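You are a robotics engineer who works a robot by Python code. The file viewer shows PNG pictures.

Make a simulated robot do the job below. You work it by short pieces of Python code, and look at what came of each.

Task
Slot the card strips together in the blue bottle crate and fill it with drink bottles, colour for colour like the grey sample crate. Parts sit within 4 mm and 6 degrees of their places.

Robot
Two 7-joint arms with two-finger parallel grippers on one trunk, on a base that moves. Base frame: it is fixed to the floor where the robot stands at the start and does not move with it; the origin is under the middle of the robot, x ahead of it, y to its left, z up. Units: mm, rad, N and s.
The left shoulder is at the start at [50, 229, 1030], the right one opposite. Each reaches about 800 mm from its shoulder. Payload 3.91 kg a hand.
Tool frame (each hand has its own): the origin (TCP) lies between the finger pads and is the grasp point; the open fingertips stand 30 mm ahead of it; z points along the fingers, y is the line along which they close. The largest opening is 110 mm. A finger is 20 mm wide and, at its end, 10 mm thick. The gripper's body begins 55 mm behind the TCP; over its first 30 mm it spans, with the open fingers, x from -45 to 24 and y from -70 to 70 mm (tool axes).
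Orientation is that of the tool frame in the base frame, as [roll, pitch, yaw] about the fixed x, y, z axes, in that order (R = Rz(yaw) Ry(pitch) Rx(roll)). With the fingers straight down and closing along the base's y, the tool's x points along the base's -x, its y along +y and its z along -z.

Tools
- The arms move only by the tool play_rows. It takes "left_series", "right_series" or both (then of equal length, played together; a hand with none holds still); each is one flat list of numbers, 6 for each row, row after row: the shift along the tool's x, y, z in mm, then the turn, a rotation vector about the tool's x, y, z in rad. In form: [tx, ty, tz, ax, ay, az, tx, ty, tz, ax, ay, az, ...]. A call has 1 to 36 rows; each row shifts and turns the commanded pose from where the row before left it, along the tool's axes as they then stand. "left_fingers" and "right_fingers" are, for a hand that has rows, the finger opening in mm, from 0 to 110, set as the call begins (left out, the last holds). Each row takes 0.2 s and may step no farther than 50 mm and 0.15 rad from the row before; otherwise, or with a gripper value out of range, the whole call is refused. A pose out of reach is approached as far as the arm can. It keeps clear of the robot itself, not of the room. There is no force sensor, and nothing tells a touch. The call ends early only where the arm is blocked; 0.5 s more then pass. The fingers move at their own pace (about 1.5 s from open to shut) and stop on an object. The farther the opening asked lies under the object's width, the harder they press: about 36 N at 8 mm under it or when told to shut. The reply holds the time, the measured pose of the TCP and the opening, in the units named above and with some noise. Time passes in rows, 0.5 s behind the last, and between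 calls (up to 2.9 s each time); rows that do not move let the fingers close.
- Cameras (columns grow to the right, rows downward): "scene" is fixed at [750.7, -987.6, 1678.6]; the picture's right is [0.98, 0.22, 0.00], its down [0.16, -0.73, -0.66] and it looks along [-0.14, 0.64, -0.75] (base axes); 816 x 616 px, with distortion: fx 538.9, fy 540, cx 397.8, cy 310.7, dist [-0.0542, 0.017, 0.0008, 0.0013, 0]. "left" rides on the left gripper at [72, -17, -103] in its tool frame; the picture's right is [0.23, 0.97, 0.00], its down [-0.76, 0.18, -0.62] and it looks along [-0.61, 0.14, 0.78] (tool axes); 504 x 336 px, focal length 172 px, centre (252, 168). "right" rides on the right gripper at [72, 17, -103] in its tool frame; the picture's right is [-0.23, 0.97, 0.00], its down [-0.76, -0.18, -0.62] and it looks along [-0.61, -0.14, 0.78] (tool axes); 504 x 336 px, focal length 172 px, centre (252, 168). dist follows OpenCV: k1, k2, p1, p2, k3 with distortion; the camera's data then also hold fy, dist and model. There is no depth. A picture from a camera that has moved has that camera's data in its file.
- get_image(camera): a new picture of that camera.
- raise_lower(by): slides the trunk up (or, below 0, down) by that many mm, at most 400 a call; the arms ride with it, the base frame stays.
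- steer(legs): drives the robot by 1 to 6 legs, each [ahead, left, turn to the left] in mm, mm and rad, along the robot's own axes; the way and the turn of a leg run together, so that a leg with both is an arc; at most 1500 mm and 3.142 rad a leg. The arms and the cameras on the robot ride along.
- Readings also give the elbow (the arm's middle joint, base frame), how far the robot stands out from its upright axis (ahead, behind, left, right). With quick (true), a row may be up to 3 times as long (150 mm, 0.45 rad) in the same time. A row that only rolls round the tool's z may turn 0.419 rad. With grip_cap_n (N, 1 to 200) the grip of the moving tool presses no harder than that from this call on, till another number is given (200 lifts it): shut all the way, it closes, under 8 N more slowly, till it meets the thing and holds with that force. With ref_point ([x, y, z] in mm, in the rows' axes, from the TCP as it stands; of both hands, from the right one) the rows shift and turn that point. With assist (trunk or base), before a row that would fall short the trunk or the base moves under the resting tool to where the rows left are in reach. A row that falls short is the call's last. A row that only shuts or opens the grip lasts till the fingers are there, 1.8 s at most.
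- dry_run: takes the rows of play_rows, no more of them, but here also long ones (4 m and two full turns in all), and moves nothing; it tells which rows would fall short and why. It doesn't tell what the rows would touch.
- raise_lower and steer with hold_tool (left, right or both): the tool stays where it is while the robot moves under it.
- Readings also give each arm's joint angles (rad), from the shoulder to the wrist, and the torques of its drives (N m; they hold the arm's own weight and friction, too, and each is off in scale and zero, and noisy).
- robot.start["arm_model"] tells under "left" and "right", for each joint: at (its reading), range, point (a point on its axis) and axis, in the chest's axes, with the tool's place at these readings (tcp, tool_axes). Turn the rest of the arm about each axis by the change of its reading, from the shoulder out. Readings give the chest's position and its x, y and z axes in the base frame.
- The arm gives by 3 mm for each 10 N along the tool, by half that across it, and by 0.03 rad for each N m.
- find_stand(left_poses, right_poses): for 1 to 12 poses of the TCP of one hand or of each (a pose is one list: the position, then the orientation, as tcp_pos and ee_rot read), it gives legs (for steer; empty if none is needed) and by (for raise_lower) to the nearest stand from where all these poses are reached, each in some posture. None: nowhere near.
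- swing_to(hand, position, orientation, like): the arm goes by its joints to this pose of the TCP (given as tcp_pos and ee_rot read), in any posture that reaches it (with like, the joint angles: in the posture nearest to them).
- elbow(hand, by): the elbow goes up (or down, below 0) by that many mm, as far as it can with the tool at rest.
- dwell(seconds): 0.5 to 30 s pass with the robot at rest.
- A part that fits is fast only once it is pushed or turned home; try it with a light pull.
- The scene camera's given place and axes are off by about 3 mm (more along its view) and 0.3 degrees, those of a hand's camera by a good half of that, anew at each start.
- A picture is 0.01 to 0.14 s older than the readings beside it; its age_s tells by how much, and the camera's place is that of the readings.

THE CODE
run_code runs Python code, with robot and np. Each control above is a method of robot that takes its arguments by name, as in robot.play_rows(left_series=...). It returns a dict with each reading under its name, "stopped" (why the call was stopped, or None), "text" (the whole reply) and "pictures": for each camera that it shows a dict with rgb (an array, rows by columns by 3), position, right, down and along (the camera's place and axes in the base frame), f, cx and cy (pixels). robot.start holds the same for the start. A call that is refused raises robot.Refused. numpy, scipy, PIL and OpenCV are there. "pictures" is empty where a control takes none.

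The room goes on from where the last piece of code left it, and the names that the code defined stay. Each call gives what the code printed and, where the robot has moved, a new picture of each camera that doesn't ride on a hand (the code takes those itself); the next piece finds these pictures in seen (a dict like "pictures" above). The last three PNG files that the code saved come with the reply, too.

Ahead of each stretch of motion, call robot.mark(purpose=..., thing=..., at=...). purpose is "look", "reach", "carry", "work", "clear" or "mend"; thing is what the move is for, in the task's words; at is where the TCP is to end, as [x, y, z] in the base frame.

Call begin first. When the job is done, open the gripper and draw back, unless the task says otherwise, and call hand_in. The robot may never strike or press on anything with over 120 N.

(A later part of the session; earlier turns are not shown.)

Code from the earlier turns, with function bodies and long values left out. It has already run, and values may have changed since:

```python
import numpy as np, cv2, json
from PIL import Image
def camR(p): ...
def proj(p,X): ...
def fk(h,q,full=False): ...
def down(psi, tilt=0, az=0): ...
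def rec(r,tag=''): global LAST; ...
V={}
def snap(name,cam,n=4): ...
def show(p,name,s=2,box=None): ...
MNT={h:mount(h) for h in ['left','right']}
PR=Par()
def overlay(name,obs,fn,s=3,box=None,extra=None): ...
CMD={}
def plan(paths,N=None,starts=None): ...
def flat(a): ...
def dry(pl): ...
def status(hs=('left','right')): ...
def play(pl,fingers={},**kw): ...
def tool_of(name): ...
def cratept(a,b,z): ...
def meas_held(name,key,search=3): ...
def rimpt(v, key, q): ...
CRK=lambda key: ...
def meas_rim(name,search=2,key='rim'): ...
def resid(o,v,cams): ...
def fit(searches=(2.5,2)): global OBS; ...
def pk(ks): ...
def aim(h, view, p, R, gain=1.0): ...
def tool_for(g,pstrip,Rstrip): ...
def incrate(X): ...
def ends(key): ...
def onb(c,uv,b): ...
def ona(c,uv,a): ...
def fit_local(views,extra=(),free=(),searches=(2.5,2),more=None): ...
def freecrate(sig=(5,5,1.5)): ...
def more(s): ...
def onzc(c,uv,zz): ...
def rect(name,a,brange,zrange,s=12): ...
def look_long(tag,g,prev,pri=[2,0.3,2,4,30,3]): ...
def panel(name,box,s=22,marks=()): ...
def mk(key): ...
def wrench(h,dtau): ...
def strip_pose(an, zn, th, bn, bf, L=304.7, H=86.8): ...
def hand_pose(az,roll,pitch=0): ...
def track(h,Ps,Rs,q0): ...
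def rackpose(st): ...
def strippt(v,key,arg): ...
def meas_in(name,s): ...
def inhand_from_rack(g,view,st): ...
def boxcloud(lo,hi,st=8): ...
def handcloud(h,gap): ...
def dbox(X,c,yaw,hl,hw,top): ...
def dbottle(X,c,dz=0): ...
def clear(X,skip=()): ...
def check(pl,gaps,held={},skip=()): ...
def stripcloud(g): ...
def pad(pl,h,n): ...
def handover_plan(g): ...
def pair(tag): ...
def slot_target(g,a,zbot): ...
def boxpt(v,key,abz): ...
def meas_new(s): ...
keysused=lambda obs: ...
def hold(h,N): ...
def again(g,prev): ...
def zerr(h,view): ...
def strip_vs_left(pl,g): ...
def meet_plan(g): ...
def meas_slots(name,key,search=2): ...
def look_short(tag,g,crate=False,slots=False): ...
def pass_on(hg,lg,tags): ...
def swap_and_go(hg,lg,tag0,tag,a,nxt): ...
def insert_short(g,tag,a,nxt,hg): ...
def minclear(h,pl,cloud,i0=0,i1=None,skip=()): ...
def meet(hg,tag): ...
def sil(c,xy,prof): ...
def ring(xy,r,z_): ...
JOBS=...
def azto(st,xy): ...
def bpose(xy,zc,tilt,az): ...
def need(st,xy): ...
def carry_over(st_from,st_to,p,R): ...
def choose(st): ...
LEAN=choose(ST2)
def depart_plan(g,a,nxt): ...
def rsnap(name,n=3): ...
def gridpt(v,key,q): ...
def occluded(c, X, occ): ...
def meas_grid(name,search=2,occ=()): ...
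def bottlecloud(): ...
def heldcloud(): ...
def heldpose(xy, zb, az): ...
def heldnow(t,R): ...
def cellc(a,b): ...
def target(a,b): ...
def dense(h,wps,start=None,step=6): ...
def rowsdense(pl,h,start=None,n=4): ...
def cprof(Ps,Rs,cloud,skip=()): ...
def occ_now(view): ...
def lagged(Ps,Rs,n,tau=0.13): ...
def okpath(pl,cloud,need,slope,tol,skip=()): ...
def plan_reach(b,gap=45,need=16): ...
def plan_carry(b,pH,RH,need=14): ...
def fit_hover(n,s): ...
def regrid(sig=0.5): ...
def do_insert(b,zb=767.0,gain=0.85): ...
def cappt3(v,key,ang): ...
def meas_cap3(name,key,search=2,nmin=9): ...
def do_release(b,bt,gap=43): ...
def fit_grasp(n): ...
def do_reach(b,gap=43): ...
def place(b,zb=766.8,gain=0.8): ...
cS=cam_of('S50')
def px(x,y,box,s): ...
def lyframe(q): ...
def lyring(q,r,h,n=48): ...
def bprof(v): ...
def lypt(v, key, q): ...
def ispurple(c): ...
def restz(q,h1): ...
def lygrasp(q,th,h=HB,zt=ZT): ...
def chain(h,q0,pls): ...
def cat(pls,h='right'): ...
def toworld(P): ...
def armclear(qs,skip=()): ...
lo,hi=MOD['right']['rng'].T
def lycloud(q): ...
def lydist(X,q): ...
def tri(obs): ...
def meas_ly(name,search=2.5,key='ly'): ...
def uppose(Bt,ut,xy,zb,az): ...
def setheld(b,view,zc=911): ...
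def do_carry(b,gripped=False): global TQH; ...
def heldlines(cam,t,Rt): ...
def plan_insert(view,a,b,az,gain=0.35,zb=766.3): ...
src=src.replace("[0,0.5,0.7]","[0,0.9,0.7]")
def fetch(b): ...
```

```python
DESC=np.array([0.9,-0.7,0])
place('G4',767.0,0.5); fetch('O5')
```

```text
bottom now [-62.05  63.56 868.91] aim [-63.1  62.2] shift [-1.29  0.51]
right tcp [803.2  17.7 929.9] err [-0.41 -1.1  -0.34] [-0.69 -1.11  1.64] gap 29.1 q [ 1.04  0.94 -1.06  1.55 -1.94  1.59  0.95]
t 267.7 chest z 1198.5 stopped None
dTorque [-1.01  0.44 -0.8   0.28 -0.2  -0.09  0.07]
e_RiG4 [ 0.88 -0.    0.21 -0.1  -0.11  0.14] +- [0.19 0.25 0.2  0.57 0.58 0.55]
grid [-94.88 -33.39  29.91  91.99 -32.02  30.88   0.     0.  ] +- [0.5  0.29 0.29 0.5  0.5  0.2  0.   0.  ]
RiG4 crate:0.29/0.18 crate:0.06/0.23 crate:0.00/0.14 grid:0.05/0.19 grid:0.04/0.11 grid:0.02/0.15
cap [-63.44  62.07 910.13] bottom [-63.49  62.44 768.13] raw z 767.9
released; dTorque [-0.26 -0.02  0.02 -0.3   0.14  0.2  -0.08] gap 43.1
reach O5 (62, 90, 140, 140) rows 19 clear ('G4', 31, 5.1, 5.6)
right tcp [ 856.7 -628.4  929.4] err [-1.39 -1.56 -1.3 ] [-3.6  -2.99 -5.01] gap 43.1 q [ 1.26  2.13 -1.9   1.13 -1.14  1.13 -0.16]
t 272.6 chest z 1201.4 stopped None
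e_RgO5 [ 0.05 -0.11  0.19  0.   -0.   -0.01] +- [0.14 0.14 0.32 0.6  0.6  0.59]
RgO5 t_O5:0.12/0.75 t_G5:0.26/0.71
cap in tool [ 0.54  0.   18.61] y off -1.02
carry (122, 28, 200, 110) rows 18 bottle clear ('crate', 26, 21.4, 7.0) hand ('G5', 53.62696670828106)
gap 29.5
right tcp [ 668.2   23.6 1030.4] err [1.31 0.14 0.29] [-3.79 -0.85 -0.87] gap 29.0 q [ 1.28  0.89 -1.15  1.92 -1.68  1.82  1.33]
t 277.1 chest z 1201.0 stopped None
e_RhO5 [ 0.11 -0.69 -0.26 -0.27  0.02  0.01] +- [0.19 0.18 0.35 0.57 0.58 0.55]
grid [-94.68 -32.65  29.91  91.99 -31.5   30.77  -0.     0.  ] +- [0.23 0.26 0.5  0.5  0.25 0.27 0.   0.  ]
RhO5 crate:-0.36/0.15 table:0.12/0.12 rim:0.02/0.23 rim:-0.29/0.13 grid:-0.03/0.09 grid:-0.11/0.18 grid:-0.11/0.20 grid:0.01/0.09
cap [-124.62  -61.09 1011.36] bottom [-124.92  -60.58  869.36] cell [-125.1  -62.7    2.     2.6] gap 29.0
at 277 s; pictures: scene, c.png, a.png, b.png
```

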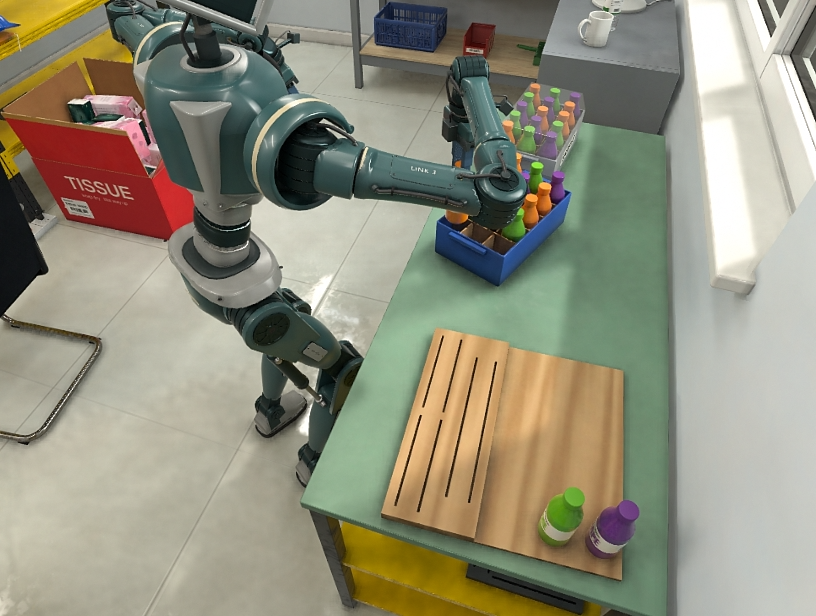

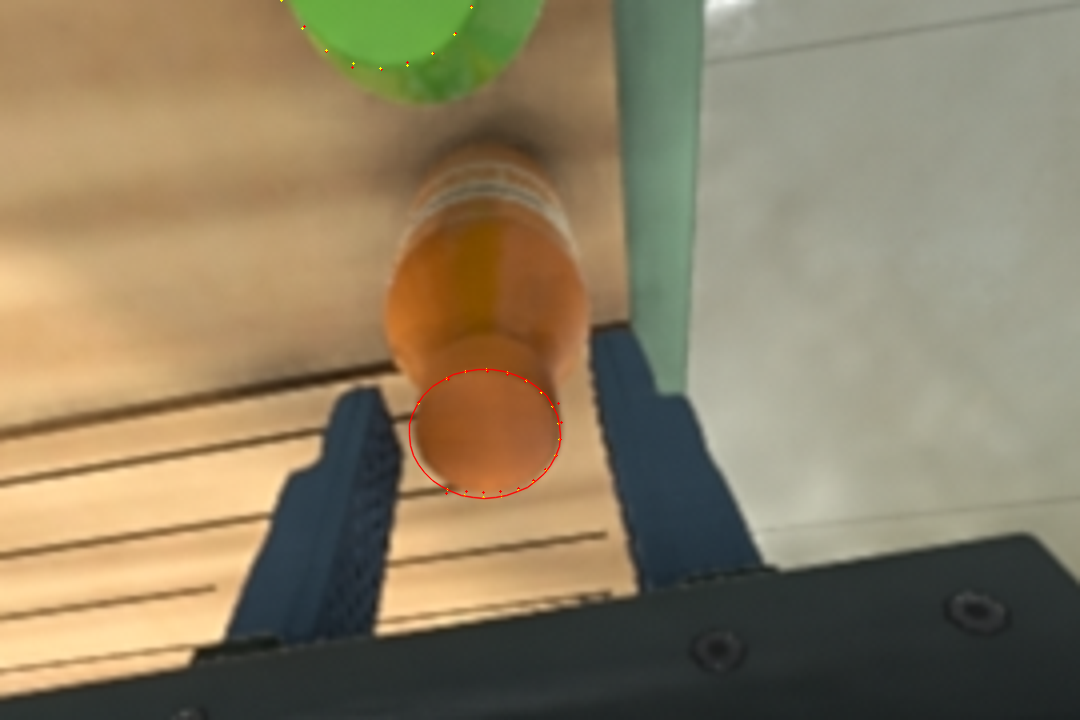

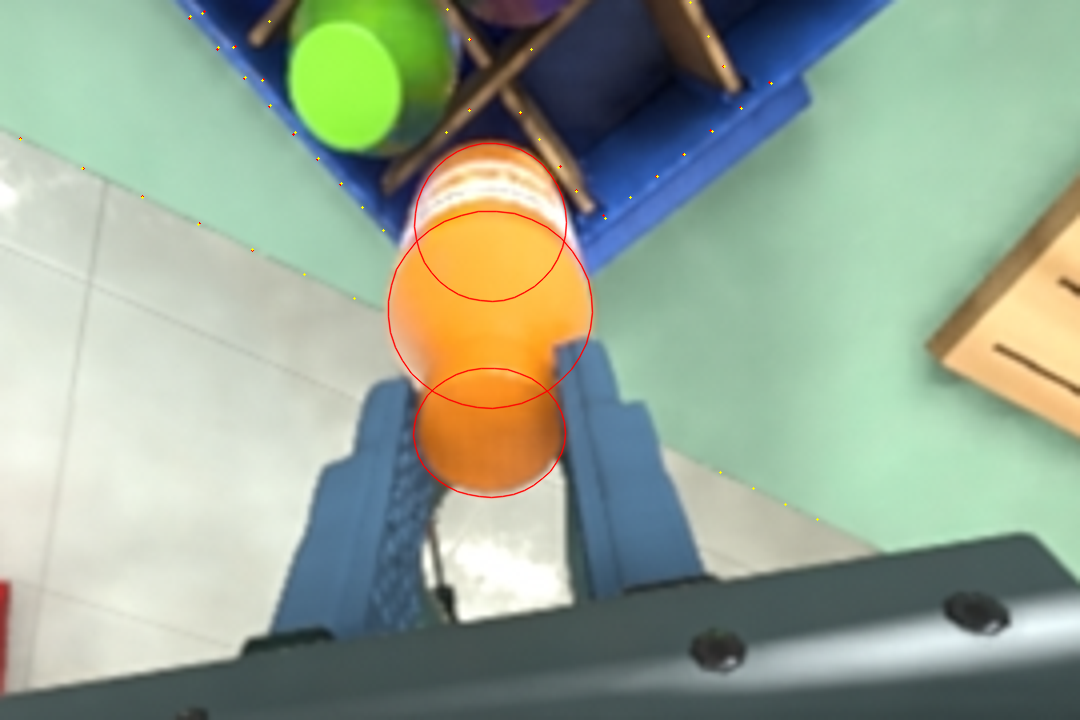

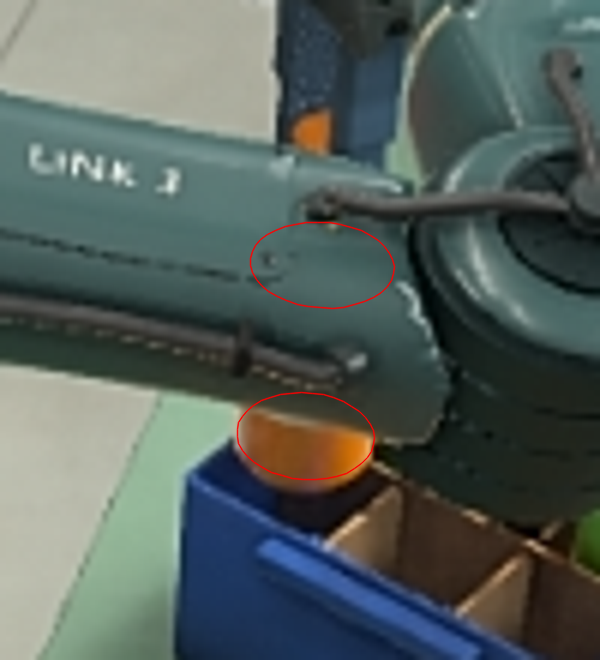

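```python
DESC=np.array([1.2,-0.9,0])
place('O5',767.2,0.5); fetch('G5')
```

```text
bottom now [-124.92  -60.58  869.36] aim [-124.7  -62.4] shift [-1.07  0.71]
right tcp [665.7  23.5 929.2] err [-0.12 -0.67  1.25] [-1.   -1.18  0.05] gap 29.0 q [ 1.1   0.89 -1.24  1.89 -1.86  1.62  1.29]
t 279.1 chest z 1201.0 stopped None
dTorque [-0.86  0.74 -0.53  0.62 -0.23 -0.35  0.08]
e_RiO5 [ 0.13 -0.25  0.09 -0.02 -0.01  0.02] +- [0.19 0.15 0.29 0.58 0.58 0.54]
grid [-94.79 -32.72  29.91  91.99 -31.59  30.5   -0.     0.  ] +- [0.18 0.25 0.5  0.5  0.21 0.27 0.   0.  ]
RiO5 crate:-0.22/0.14 table:0.16/0.05 rim:-0.02/0.27 rim:-0.26/0.08 grid:0.01/0.14 grid:0.00/0.08 grid:0.00/0.10 grid:0.02/0.06
cap [-124.68  -62.42  910.54] bottom [-124.47  -62.35  768.54] raw z 768.4
released; dTorque [-0.18  0.48 -0.25  0.1   0.17  0.21 -0.05] gap 43.0
reach G5 (62, 62, 80, 140) rows 20 clear ('O5', 30, 5.2, 5.7)
right tcp [ 933.5 -629.1  931.3] err [ 1.43 -0.65  1.16] [-0.82 -0.28  2.46] gap 43.0 q [ 1.36  2.02 -1.9   1.02 -1.32  0.97  0.45]
t 284.0 chest z 1201.7 stopped None
e_RgG5 [ 0.14  0.22  0.58  0.01 -0.07 -0.05] +- [0.14 0.15 0.28 0.6  0.6  0.59]
RgG5 t_G5:0.38/0.59 t_P5:0.49/0.37
cap in tool [-1.59  0.   20.82] y off 0.61
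carry (122, 28, 200, 110) rows 18 bottle clear ('crate', 26, 24.6, 7.0) hand ('P5', 44.25716191191619)
gap 29.4
right tcp [ 719.9   -8.2 1031.9] err [ 1.1  -1.79 -0.18] [ 3.85 -0.93 -1.92] gap 29.3 q [ 1.21  1.03 -1.09  2.04 -1.92  1.81  1.6 ]
t 288.9 chest z 1203.3 stopped None
e_RhG5 [ 0.79  0.3  -0.81 -0.16 -0.17 -0.34] +- [0.14 0.17 0.26 0.57 0.57 0.53]
grid [-94.75 -32.68  29.91  91.99 -31.9   30.55  -0.     0.  ] +- [0.28 0.26 0.5  0.5  0.25 0.21 0.   0.  ]
RhG5 crate:-0.17/0.22 crate:-0.32/0.32 crate:-0.03/0.11 table:0.24/0.14 rim:0.08/0.28 grid:-0.01/0.14 grid:-0.01/0.09 grid:0.06/0.15 grid:-0.01/0.15
cap [-125.13    2.18 1011.  ] bottom [-124.66    2.14  869.  ] cell [-125.2   -0.8    1.9    2.7] gap 29.3
at 289 s; pictures: scene, c.png, a.png, b.png
```

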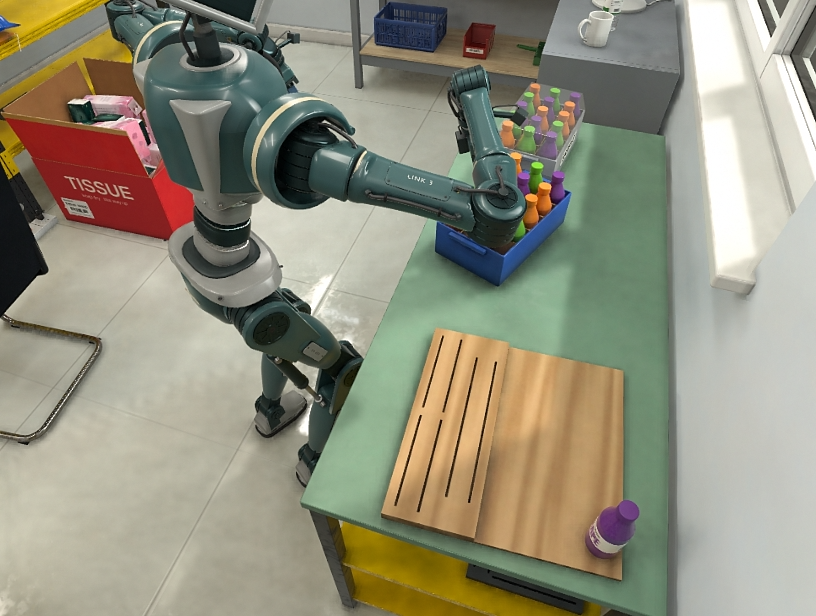

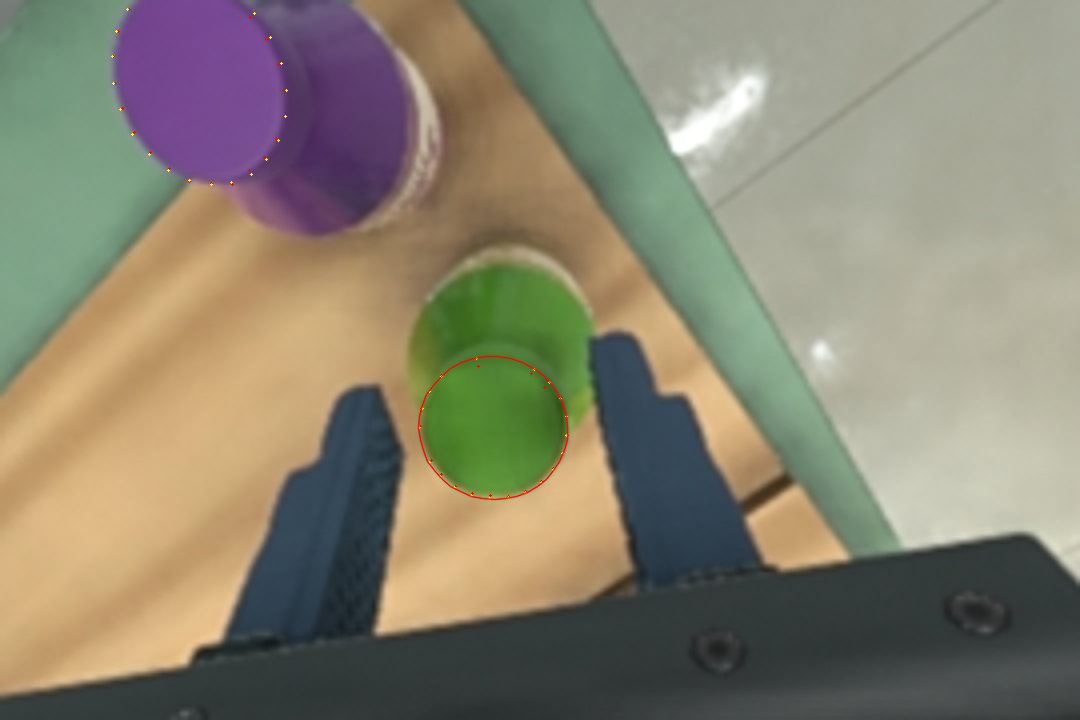

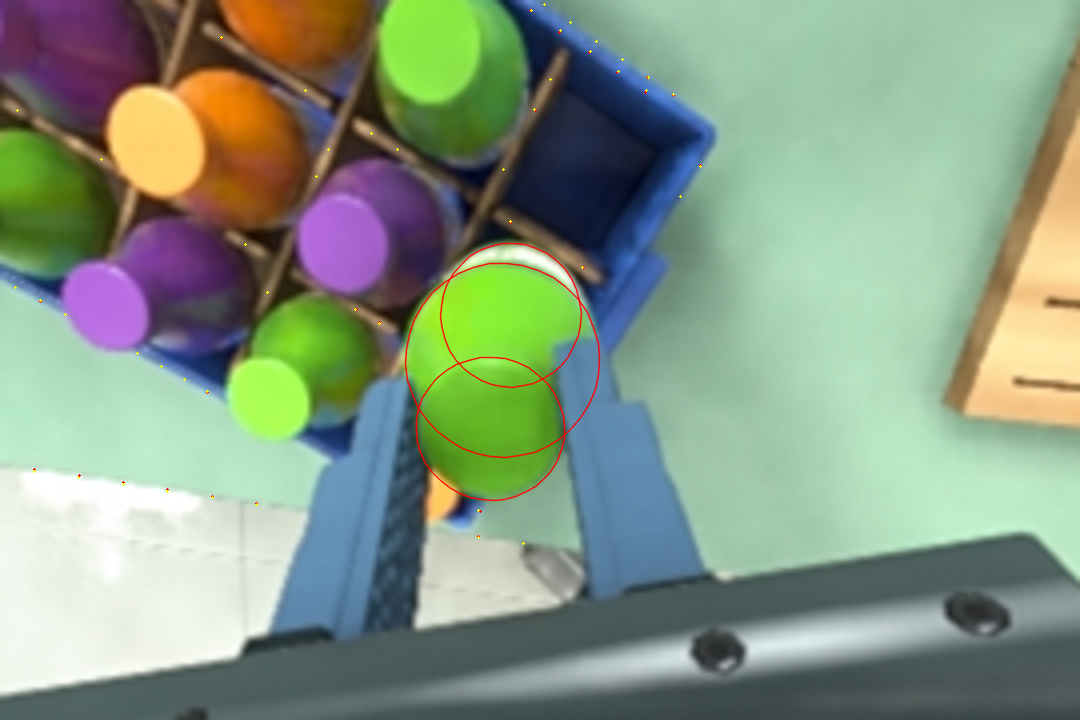

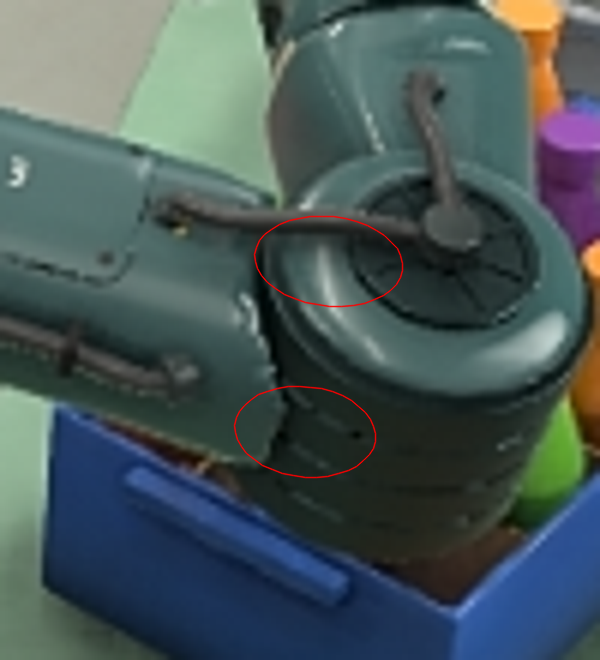

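```python
DESC=np.array([0.9,-0.9,0])
place('G5',767.2,0.6)
p_,R_=bpose(cratept(*target(-124,62),0),909,LEAN['P5'][0],LEAN['P5'][2]); k=cprof([p_],[R_],handcloud('right',43)); print('last cell hand clearance',k); assert k[0][1]>5
fetch('P5')
```

```text
bottom now [-124.66    2.14  869.  ] aim [-124.7   -0.5] shift [-1.63  1.37]
right tcp [719.1  -6.4 930.6] err [ 1.94 -1.36  0.32] [ 4.23 -0.01  2.61] gap 29.3 q [ 1.01  1.02 -1.19  2.   -2.12  1.59  1.61]
t 290.5 chest z 1203.3 stopped None
dTorque [-0.1   0.2  -0.09  0.5  -0.03  0.07  0.1 ]
e_RiG5 [ 0.45 -0.01  0.61  0.08  0.12  0.19] +- [0.09 0.14 0.16 0.58 0.59 0.54]
grid [-94.46 -32.68  29.91  91.99 -31.69  30.76  -0.     0.  ] +- [0.23 0.5  0.5  0.5  0.19 0.18 0.   0.  ]
RiG5 crate:0.00/0.25 crate:0.02/0.07 table:0.47/0.08 rim:0.09/0.23 rim:-0.05/0.09 grid:-0.01/0.21 grid:-0.03/0.11 grid:0.04/0.39
cap [-123.59    0.37  910.48] bottom [-123.22    0.23  768.48] raw z 767.9
released; dTorque [-0.99  1.   -0.48  0.17  0.18 -0.07  0.01] gap 43.2
last cell hand clearance [('G5', 13.103901623643731)]
reach P5 (62, 75, 140, 140) rows 20 clear ('G5', 28, 5.4, 5.7)
right tcp [1005.9 -630.6  929.2] err [ 0.79 -0.85  1.21] [3.69 0.23 0.45] gap 43.2 q [ 1.25  1.87 -1.95  0.9  -1.34  0.63  0.57]
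t 295.5 chest z 1197.8 stopped None
e_RgP5 [ 0.99  0.13  0.11  0.   -0.01  0.  ] +- [0.19 0.2  0.38 0.6  0.6  0.6 ]
RgP5 t_P5:0.13/0.24
cap in tool [-3.39  0.   19.6 ] y off 0.74
carry (122, 28, 200, 110) rows 18 bottle clear ('crate', 28, 174.9, 7.0) hand ('G4', 86.59338765888661)
gap 29.2
right tcp [ 771.3  -35.6 1028.4] err [ 0.94  0.63 -1.65] [-3.86 -0.8  -1.89] gap 29.2 q [ 0.99  1.12 -0.93  2.14 -2.27  1.83  1.57]
t 300.3 chest z 1200.6 stopped None
e_RhP5 [ 0.75 -0.15 -0.77 -0.3  -0.37 -0.29] +- [0.21 0.27 0.27 0.54 0.56 0.53]
grid [-94.46 -32.68  29.91  91.99 -31.69  30.34  -0.     0.  ] +- [0.5 0.5 0.5 0.5 0.5 0.3 0.  0. ]
RhP5 crate:-0.58/0.39 crate:-0.16/0.15 table:0.15/0.08 rim:-0.09/0.21 grid:0.04/0.30
cap [-123.9    63.75 1009.22] bottom [-124.38   64.21  867.22] cell [-125.1   62.     2.     3.2] gap 29.2
at 300 s; pictures: scene, c.png, a.png, b.png
```

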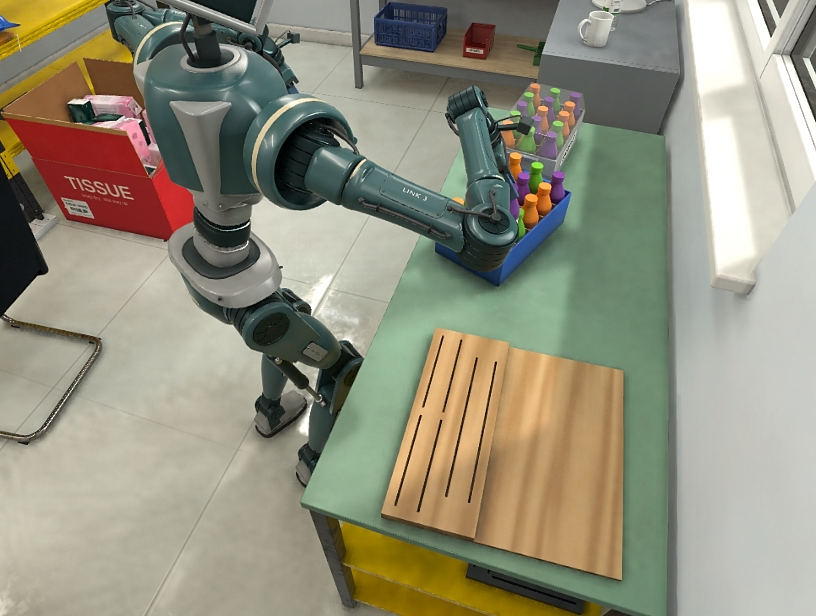

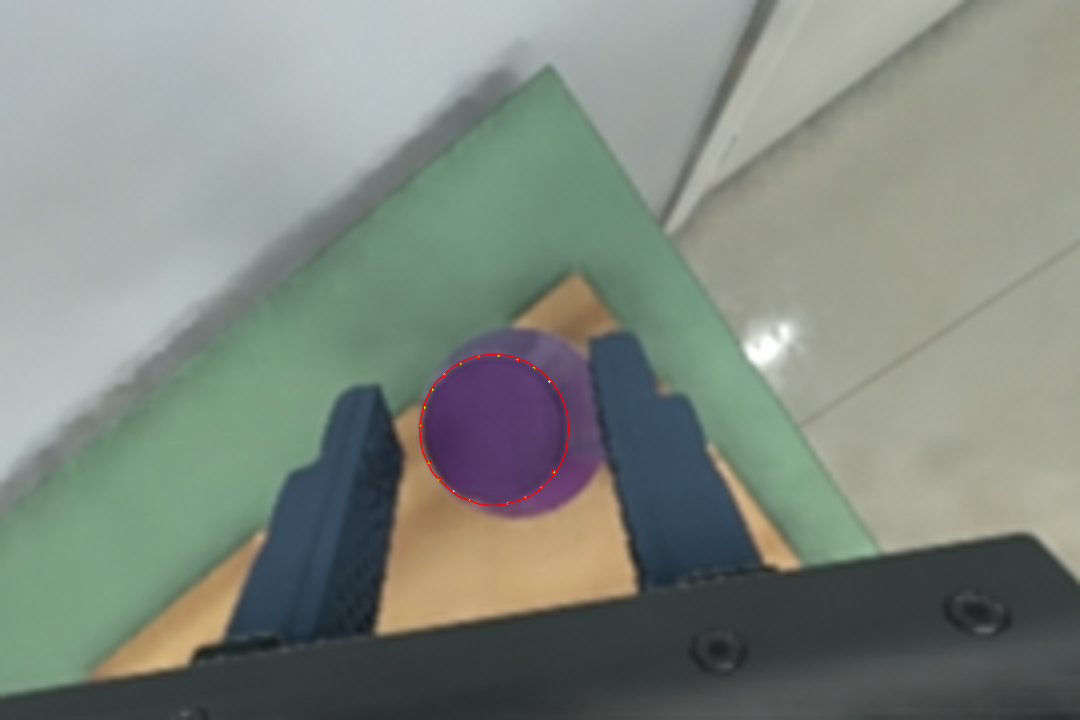

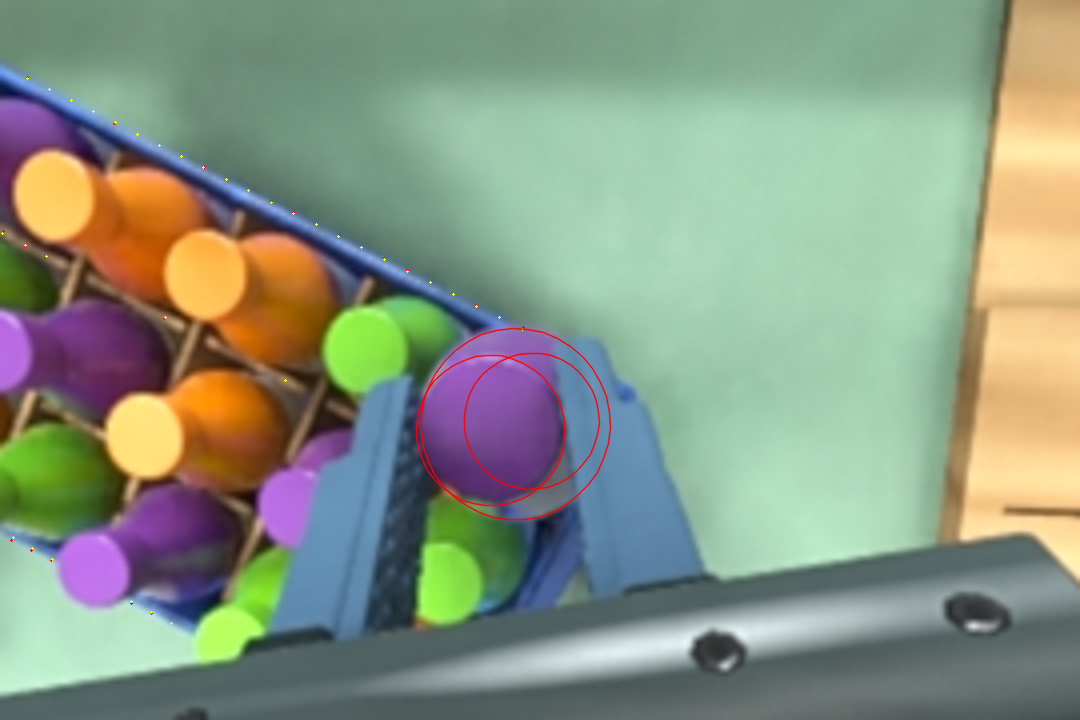

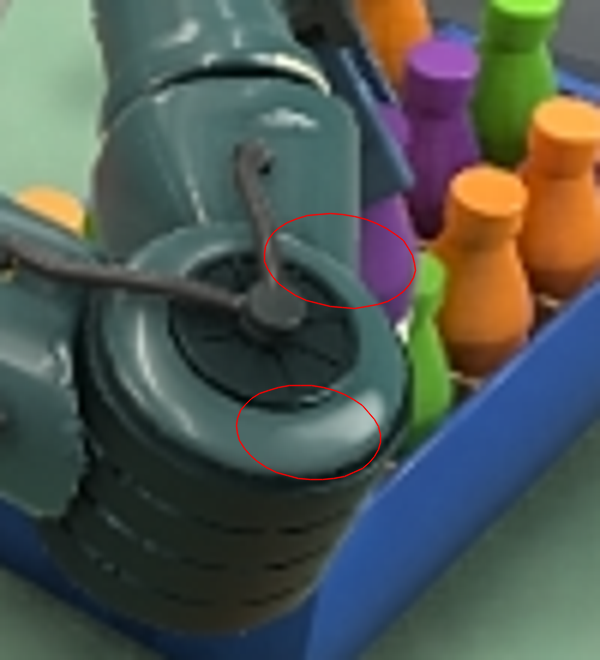

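```python
im=np.hstack([np.array(Image.fromarray(V[n]['rgb'][110:180,225:295]).resize((770,770),Image.BICUBIC)) for n in ('RgP5','RhP5')]); Image.fromarray(im).save('a.png')
t,Rt=tool_of('RhP5'); overlay('RhP5',[],'b.png',11,(225,110,295,180),extra=heldlines(0,t,Rt)[1:])
xy=PR.v['b_P5']; overlay('RgP5',[],'c.png',11,(225,110,295,180),extra=[ring(xy,27,860),ring(xy,15,918.6)])
print(LAST['right_elbow'])
```

```text
[749.6, -338.9, 1129.1]
at 300 s; pictures: a.png, b.png, c.png
```

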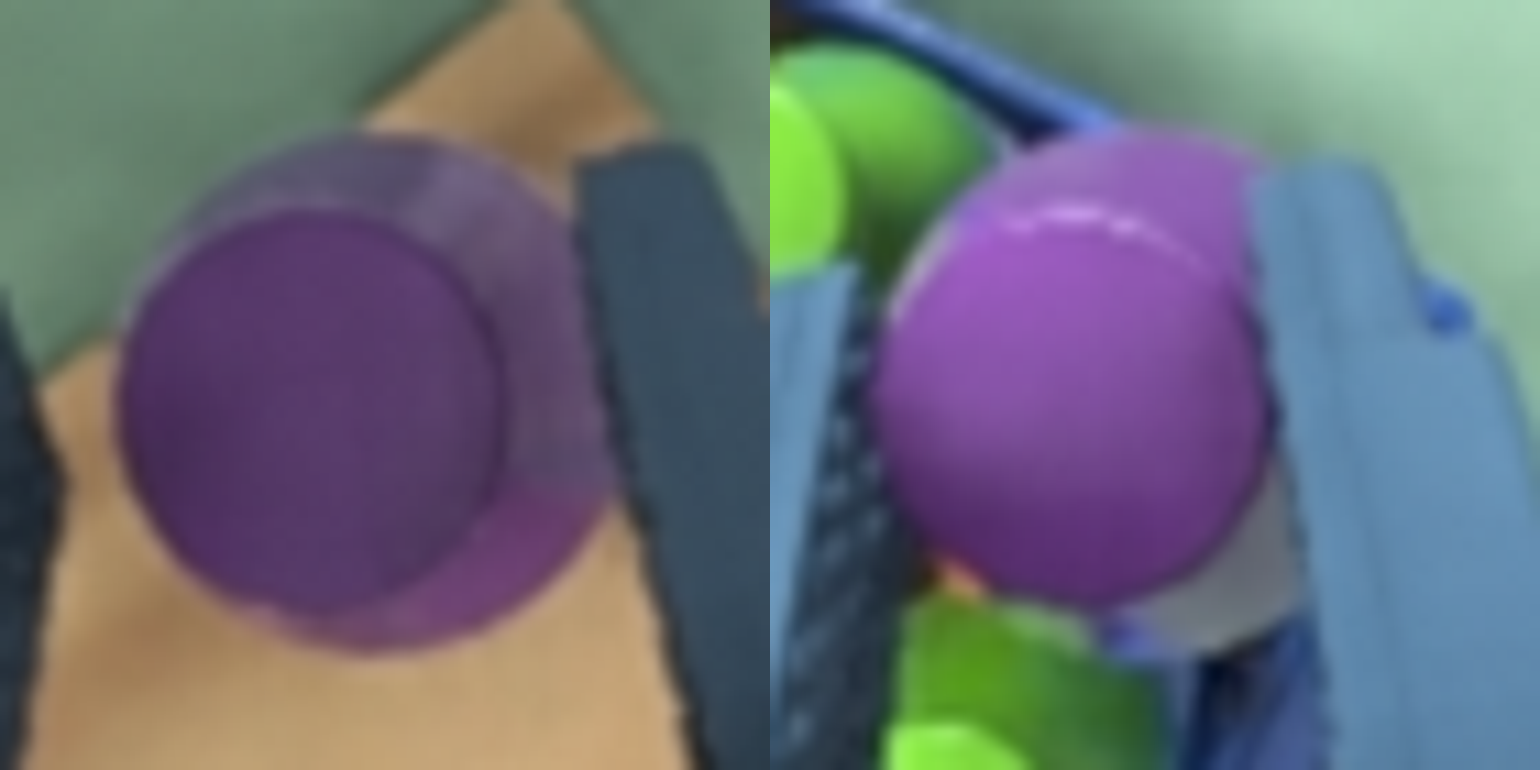

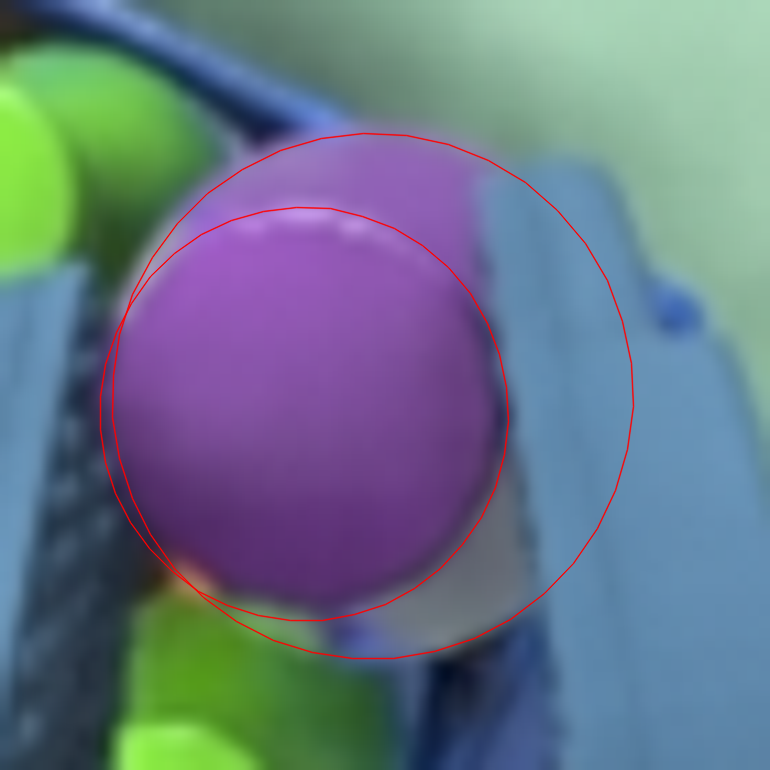

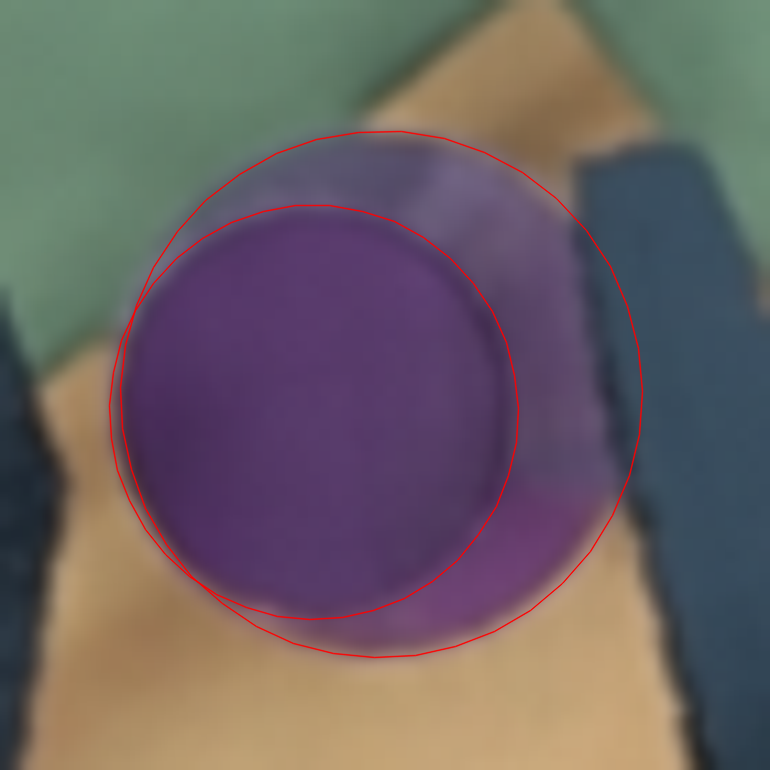

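```python
DESC=np.array([1.2,-0.8,0])
place('P5',767.0,0.55)
```

```text
bottom now [-124.38   64.21  867.22] aim [-124.6   62. ] shift [-1.6   0.42]
right tcp [769.2 -36.7 928.4] err [ 0.44 -0.89 -1.43] [-6.31 -1.51 -3.  ] gap 29.2 q [ 0.82  1.1  -1.07  2.08 -2.47  1.62  1.67]
t 301.9 chest z 1200.6 stopped None
dTorque [-0.33  0.69 -0.03  0.71 -0.02  0.14  0.08]
e_RiP5 [ 0.25 -0.27  0.29  0.23  0.09  0.23] +- [0.21 0.35 0.35 0.57 0.59 0.51]
grid [-94.46 -32.68  29.91  91.99 -31.69  30.17  -0.     0.  ] +- [0.5  0.5  0.5  0.5  0.5  0.22 0.   0.  ]
RiP5 crate:0.16/0.16 table:0.23/0.07 rim:0.21/0.27 grid:0.03/0.17
cap [-125.33   62.5   909.98] bottom [-125.66   62.87  767.98] raw z 767.7
released; dTorque [-1.06 -0.82 -0.91 -0.53  0.24  0.   -0.04] gap 43.0
at 303 s; pictures: scene, a.png, d.png
```

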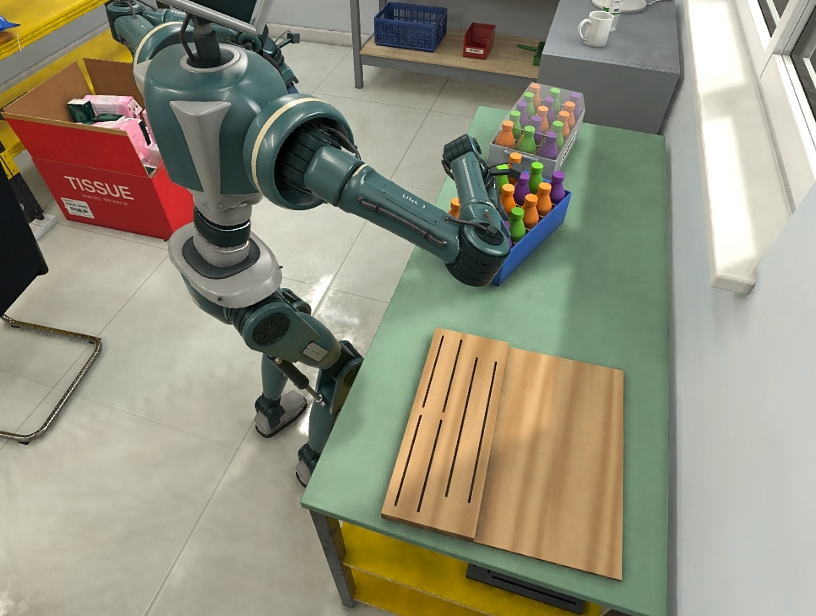

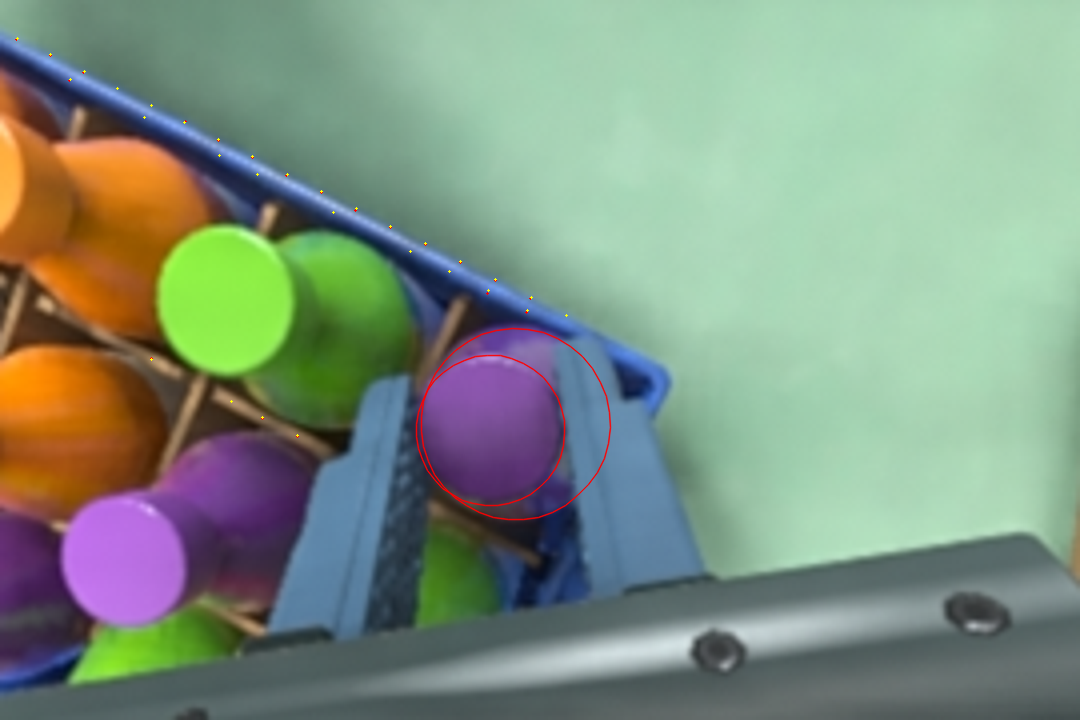

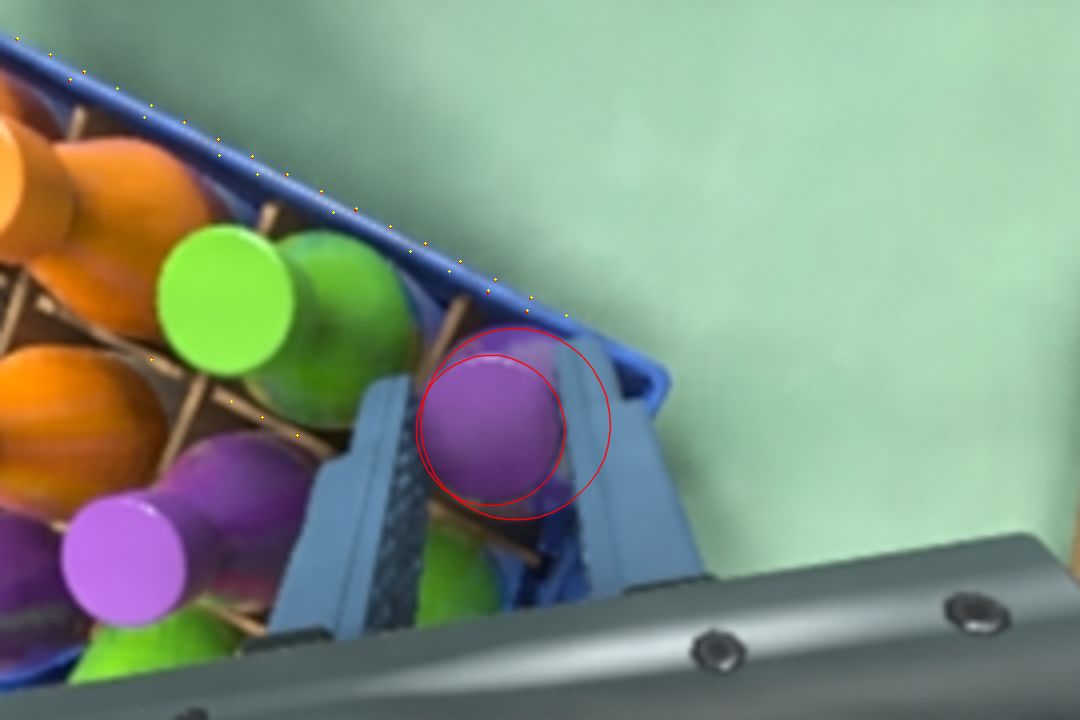

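```python
rsnap('R60',4)
caps=np.array([cratept(a,b,917) for _,a,b in JOBS]); tg=np.vstack([caps]+[cratept(a,b,z_)[None] for a in (-158,158) for b in (-96,96) for z_ in (765,862)])
qn=np.array(LAST['right_joint angles']); p0,R0=CMD['right']; hand=handcloud('right',43)
def occl(q_):
    pc,Rc,P,A=fk('right',q_[:7],True); W=toworld(P); T_=toworld(pc)[0]
    X=np.vstack([np.linspace(W[1],W[3],12),np.linspace(W[3],W[5],12),np.linspace(W[5],T_,10)]); o_=cS['position']; D=tg-o_; D/=np.linalg.norm(D,axis=1)[:,None]
    Y=X-o_; return np.min(np.linalg.norm(Y[None]-(D@Y.T)[:,:,None]*D[:,None],axis=2))-60
best=[]
for pos in ([760,-330,960],[800,-400,950],[720,-400,940],[880,-380,950],[800,-480,950],[700,-300,1000]):
  for tl,az in ((30,60),(45,70),(31,30)):
    pE=np.array(pos,float); RE=down(az,tl,az)
    pl=plan({'right':[dict(p=p0+[0,0,24],R=R0,v=130),dict(p=p0+[0,0,80],r=120),dict(p=pE,R=RE)]})
    T=track('right',*pl['right'],qn)
    cam=dict(position=pE+RE@MNT['right']['position'],f=172,cx=252,cy=168); Rc=camR(MNT['right'])@RE.T; cam.update(right=Rc[0],down=Rc[1],along=Rc[2]); uv=proj(cam,caps)
    print(pos,tl,az,'n',len(T),'short',T[:,7].max().round(),'q6',np.abs(T[:,5]).min().round(2),'marg',np.minimum(T[:,:7]-lo,hi-T[:,:7]).min().round(2),'occl',round(occl(T[-1])),'caps uv',uv.min(0).round(),uv.max(0).round())
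```

```text
[760, -330, 960] 30 60 n 10 short 0.0 q6 0.15 marg 0.09 occl -46 caps uv [-190. -533.] [ 52. -56.]
[760, -330, 960] 45 70 n 11 short 0.0 q6 0.14 marg 0.07 occl -49 caps uv [  74. -198.] [162. -22.]
[760, -330, 960] 31 30 n 10 short 0.0 q6 0.43 marg 0.03 occl -57 caps uv [-198. -130.] [  3. 131.]
[800, -400, 950] 30 60 n 11 short 0.0 q6 0.14 marg 0.14 occl -13 caps uv [-309. -605.] [-46. -90.]
[800, -400, 950] 45 70 n 11 short 0.0 q6 0.16 marg 0.1 occl -55 caps uv [  28. -218.] [115. -48.]
[800, -400, 950] 31 30 n 11 short 0.0 q6 0.07 marg 0.1 occl -37 caps uv [-262. -113.] [-69. 144.]
[720, -400, 940] 30 60 n 11 short 0.0 q6 0.14 marg 0.01 occl -23 caps uv [-346. -920.] [ -25. -197.]
[720, -400, 940] 45 70 n 12 short 0.0 q6 0.15 marg 0.0 occl -8 caps uv [  62. -278.] [155. -96.]
[720, -400, 940] 31 30 n 11 short 21.0 q6 0.21 marg 0.0 occl 15 caps uv [-307. -236.] [-90.  73.]
[880, -380, 950] 30 60 n 11 short 0.0 q6 0.41 marg 0.25 occl -41 caps uv [-301. -421.] [-66.  -4.]
[880, -380, 950] 45 70 n 11 short 0.0 q6 0.1 marg 0.21 occl -52 caps uv [ -10. -173.] [76. -4.]
[880, -380, 950] 31 30 n 11 short 0.0 q6 0.2 marg 0.23 occl -56 caps uv [-237.  -22.] [-54. 208.]
[800, -480, 950] 30 60 n 13 short 0.0 q6 0.29 marg 0.1 occl 40 caps uv [-396. -726.] [-117. -160.]
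[800, -480, 950] 45 70 n 13 short 0.0 q6 0.01 marg 0.09 occl -51 caps uv [  13. -244.] [ 96. -83.]
[800, -480, 950] 31 30 n 13 short 0.0 q6 0.1 marg 0.09 occl -36 caps uv [-312. -130.] [-128.  123.]
[700, -300, 1000] 30 60 n 10 short 20.0 q6 0.24 marg 0.0 occl -54 caps uv [ -42. -421.] [150. -42.]
[700, -300, 1000] 45 70 n 11 short 22.0 q6 0.06 marg 0.0 occl -31 caps uv [ 141. -159.] [218.  -2.]
[700, -300, 1000] 31 30 n 9 short 81.0 q6 0.57 marg 0.0 occl -52 caps uv [-106. -134.] [77. 97.]
at 303 s; pictures: none, as the robot has not moved
```

```python
res=[]
for pos in ([780,-380,960],[800,-430,960],[760,-450,960],[820,-480,960],[720,-380,960],[680,-330,960],[700,-450,960],[620,-250,960]):
  for tl,az in ((0,10),(0,35),(12,10),(12,50)):
    pE=np.array(pos,float); RE=down(az,tl,az)
    pl=plan({'right':[dict(p=p0+[0,0,24],R=R0,v=130),dict(p=p0+[0,0,80],r=120),dict(p=pE,R=RE)]})
    T=track('right',*pl['right'],qn)
    r_=(len(T),pos,tl,az,T[:,7].max().round(),np.abs(T[:,5]).min().round(2),np.minimum(T[:,:7]-lo,hi-T[:,:7]).min().round(2),round(occl(T[-1])))
    if r_[4]<1 and r_[7]>0: print(r_)
```

```text
at 303 s; pictures: none, as the robot has not moved
```

```python
res=[]
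for pos in ([820,-520,960],[760,-520,950],[850,-580,950],[700,-480,930],[780,-440,900],[720,-400,900],[800,-380,880]):
  for tl,az in ((0,10),(15,35),(25,60),(20,10)):
    pE=np.array(pos,float); RE=down(az,tl,az)
    pl=plan({'right':[dict(p=p0+[0,0,24],R=R0,v=130),dict(p=p0+[0,0,80],r=120),dict(p=pE,R=RE)]})
    T=track('right',*pl['right'],qn)
    r_=(len(T),pos,tl,az,float(T[:,7].max().round()),float(np.abs(T[:,5]).min().round(2)),float(np.minimum(T[:,:7]-lo,hi-T[:,:7]).min().round(2)),round(occl(T[-1])))
    print(r_)
show(V['S54'],'a.png',1)
```

```text
(14, [820, -520, 960], 0, 10, 0.0, 0.96, 0.23, -31)
(14, [820, -520, 960], 15, 35, 0.0, 0.63, 0.17, 1)
(14, [820, -520, 960], 25, 60, 0.0, 0.39, 0.14, 37)
(14, [820, -520, 960], 20, 10, 0.0, 0.48, 0.15, -8)
(14, [760, -520, 950], 0, 10, 0.0, 0.87, 0.16, -13)
(14, [760, -520, 950], 15, 35, 0.0, 0.48, 0.05, 17)
(14, [760, -520, 950], 25, 60, 0.0, 0.15, 0.01, 54)
(14, [760, -520, 950], 20, 10, 0.0, 0.17, 0.06, 10)
(15, [850, -580, 950], 0, 10, 0.0, 0.91, 0.24, -8)
(15, [850, -580, 950], 15, 35, 0.0, 0.6, 0.19, 27)
(15, [850, -580, 950], 25, 60, 0.0, 0.37, 0.16, 60)
(15, [850, -580, 950], 20, 10, 0.0, 0.48, 0.17, 22)
(13, [700, -480, 930], 0, 10, 0.0, 0.63, 0.08, -13)
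(13, [700, -480, 930], 15, 35, 0.0, 0.16, 0.0, -26)
(13, [700, -480, 930], 25, 60, 2.0, 0.1, 0.0, -22)
(13, [700, -480, 930], 20, 10, 17.0, 0.17, 0.0, 30)
(12, [780, -440, 900], 0, 10, 0.0, 0.73, 0.23, -46)
(12, [780, -440, 900], 15, 35, 0.0, 0.29, 0.15, -29)
(12, [780, -440, 900], 25, 60, 0.0, 0.17, 0.13, -48)
(12, [780, -440, 900], 20, 10, 0.0, 0.28, 0.13, -24)
(11, [720, -400, 900], 0, 10, 0.0, 0.64, 0.15, -51)
(11, [720, -400, 900], 15, 35, 0.0, 0.22, 0.07, -23)
(11, [720, -400, 900], 25, 60, 0.0, 0.03, 0.05, -23)
(11, [720, -400, 900], 20, 10, 0.0, 0.5, 0.02, -5)
(11, [800, -380, 880], 0, 10, 0.0, 0.76, 0.29, -53)
(11, [800, -380, 880], 15, 35, 0.0, 0.31, 0.22, -53)
(11, [800, -380, 880], 25, 60, 0.0, 0.21, 0.18, -57)
(11, [800, -380, 880], 20, 10, 0.0, 0.45, 0.19, -48)
at 303 s; pictures: a.png
```

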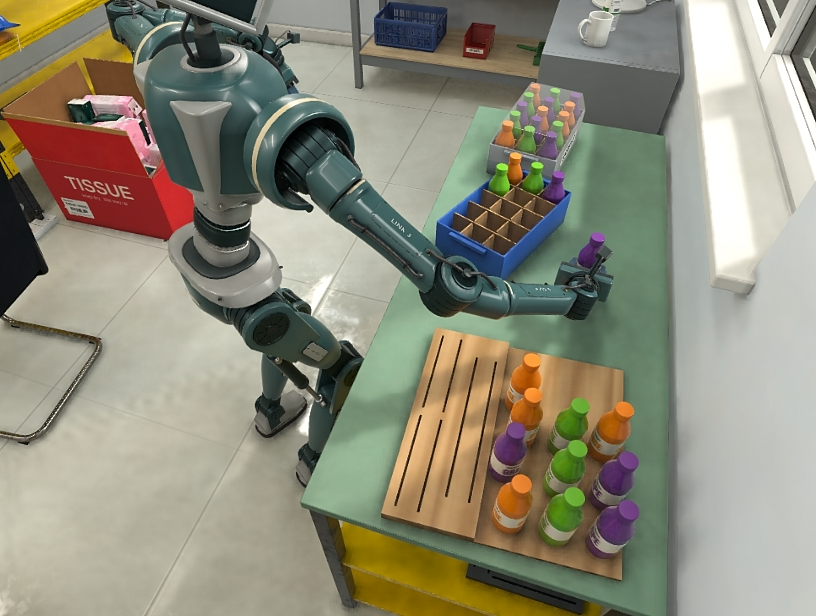

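```python
pE=np.array([835,-520,950.]); RE=down(52,19,52)
pl=plan({'right':[dict(p=p0+[0,0,26],R=R0,v=130),dict(p=p0+[0,0,80],r=90),dict(p=pE,R=RE)]})
T=track('right',*pl['right'],qn); print(len(T),np.abs(T[:,5]).min(),occl(T[-1]),armclear(T))
k=okpath(pl,hand,16,0.5,1.5); print(k); d=dry(pl); print(d); assert k and 'every row' in d
robot.mark(purpose='clear',thing='drink bottle',at=[float(x) for x in pE])
play(pl); status()
snap('S61','scene',10); show(V['S61'],'a.png',6,(420,70,610,295))
```

```text
14 0.5369546982908543 18.40306262075768 ('G5', 100)
('P5', 40, 4.5, 134.4)
every row is in reach
left tcp [ 192.2  271.3 1003.5] err [-0.87 -0.38  0.49] [-1.47  0.82  0.27] gap 30.3 q [ 2.04  1.53 -2.15  2.42 -1.94  1.15  0.75]
right tcp [ 835.5 -519.9  950.1] err [0.5 0.1 0.1] [ 3.11 -3.15 -2.77] gap 43.0 q [ 1.23  2.35 -1.82  1.61 -1.01  0.86 -0.96]
t 305.9 chest z 1201.1 stopped None
at 306 s; pictures: scene, a.png
```

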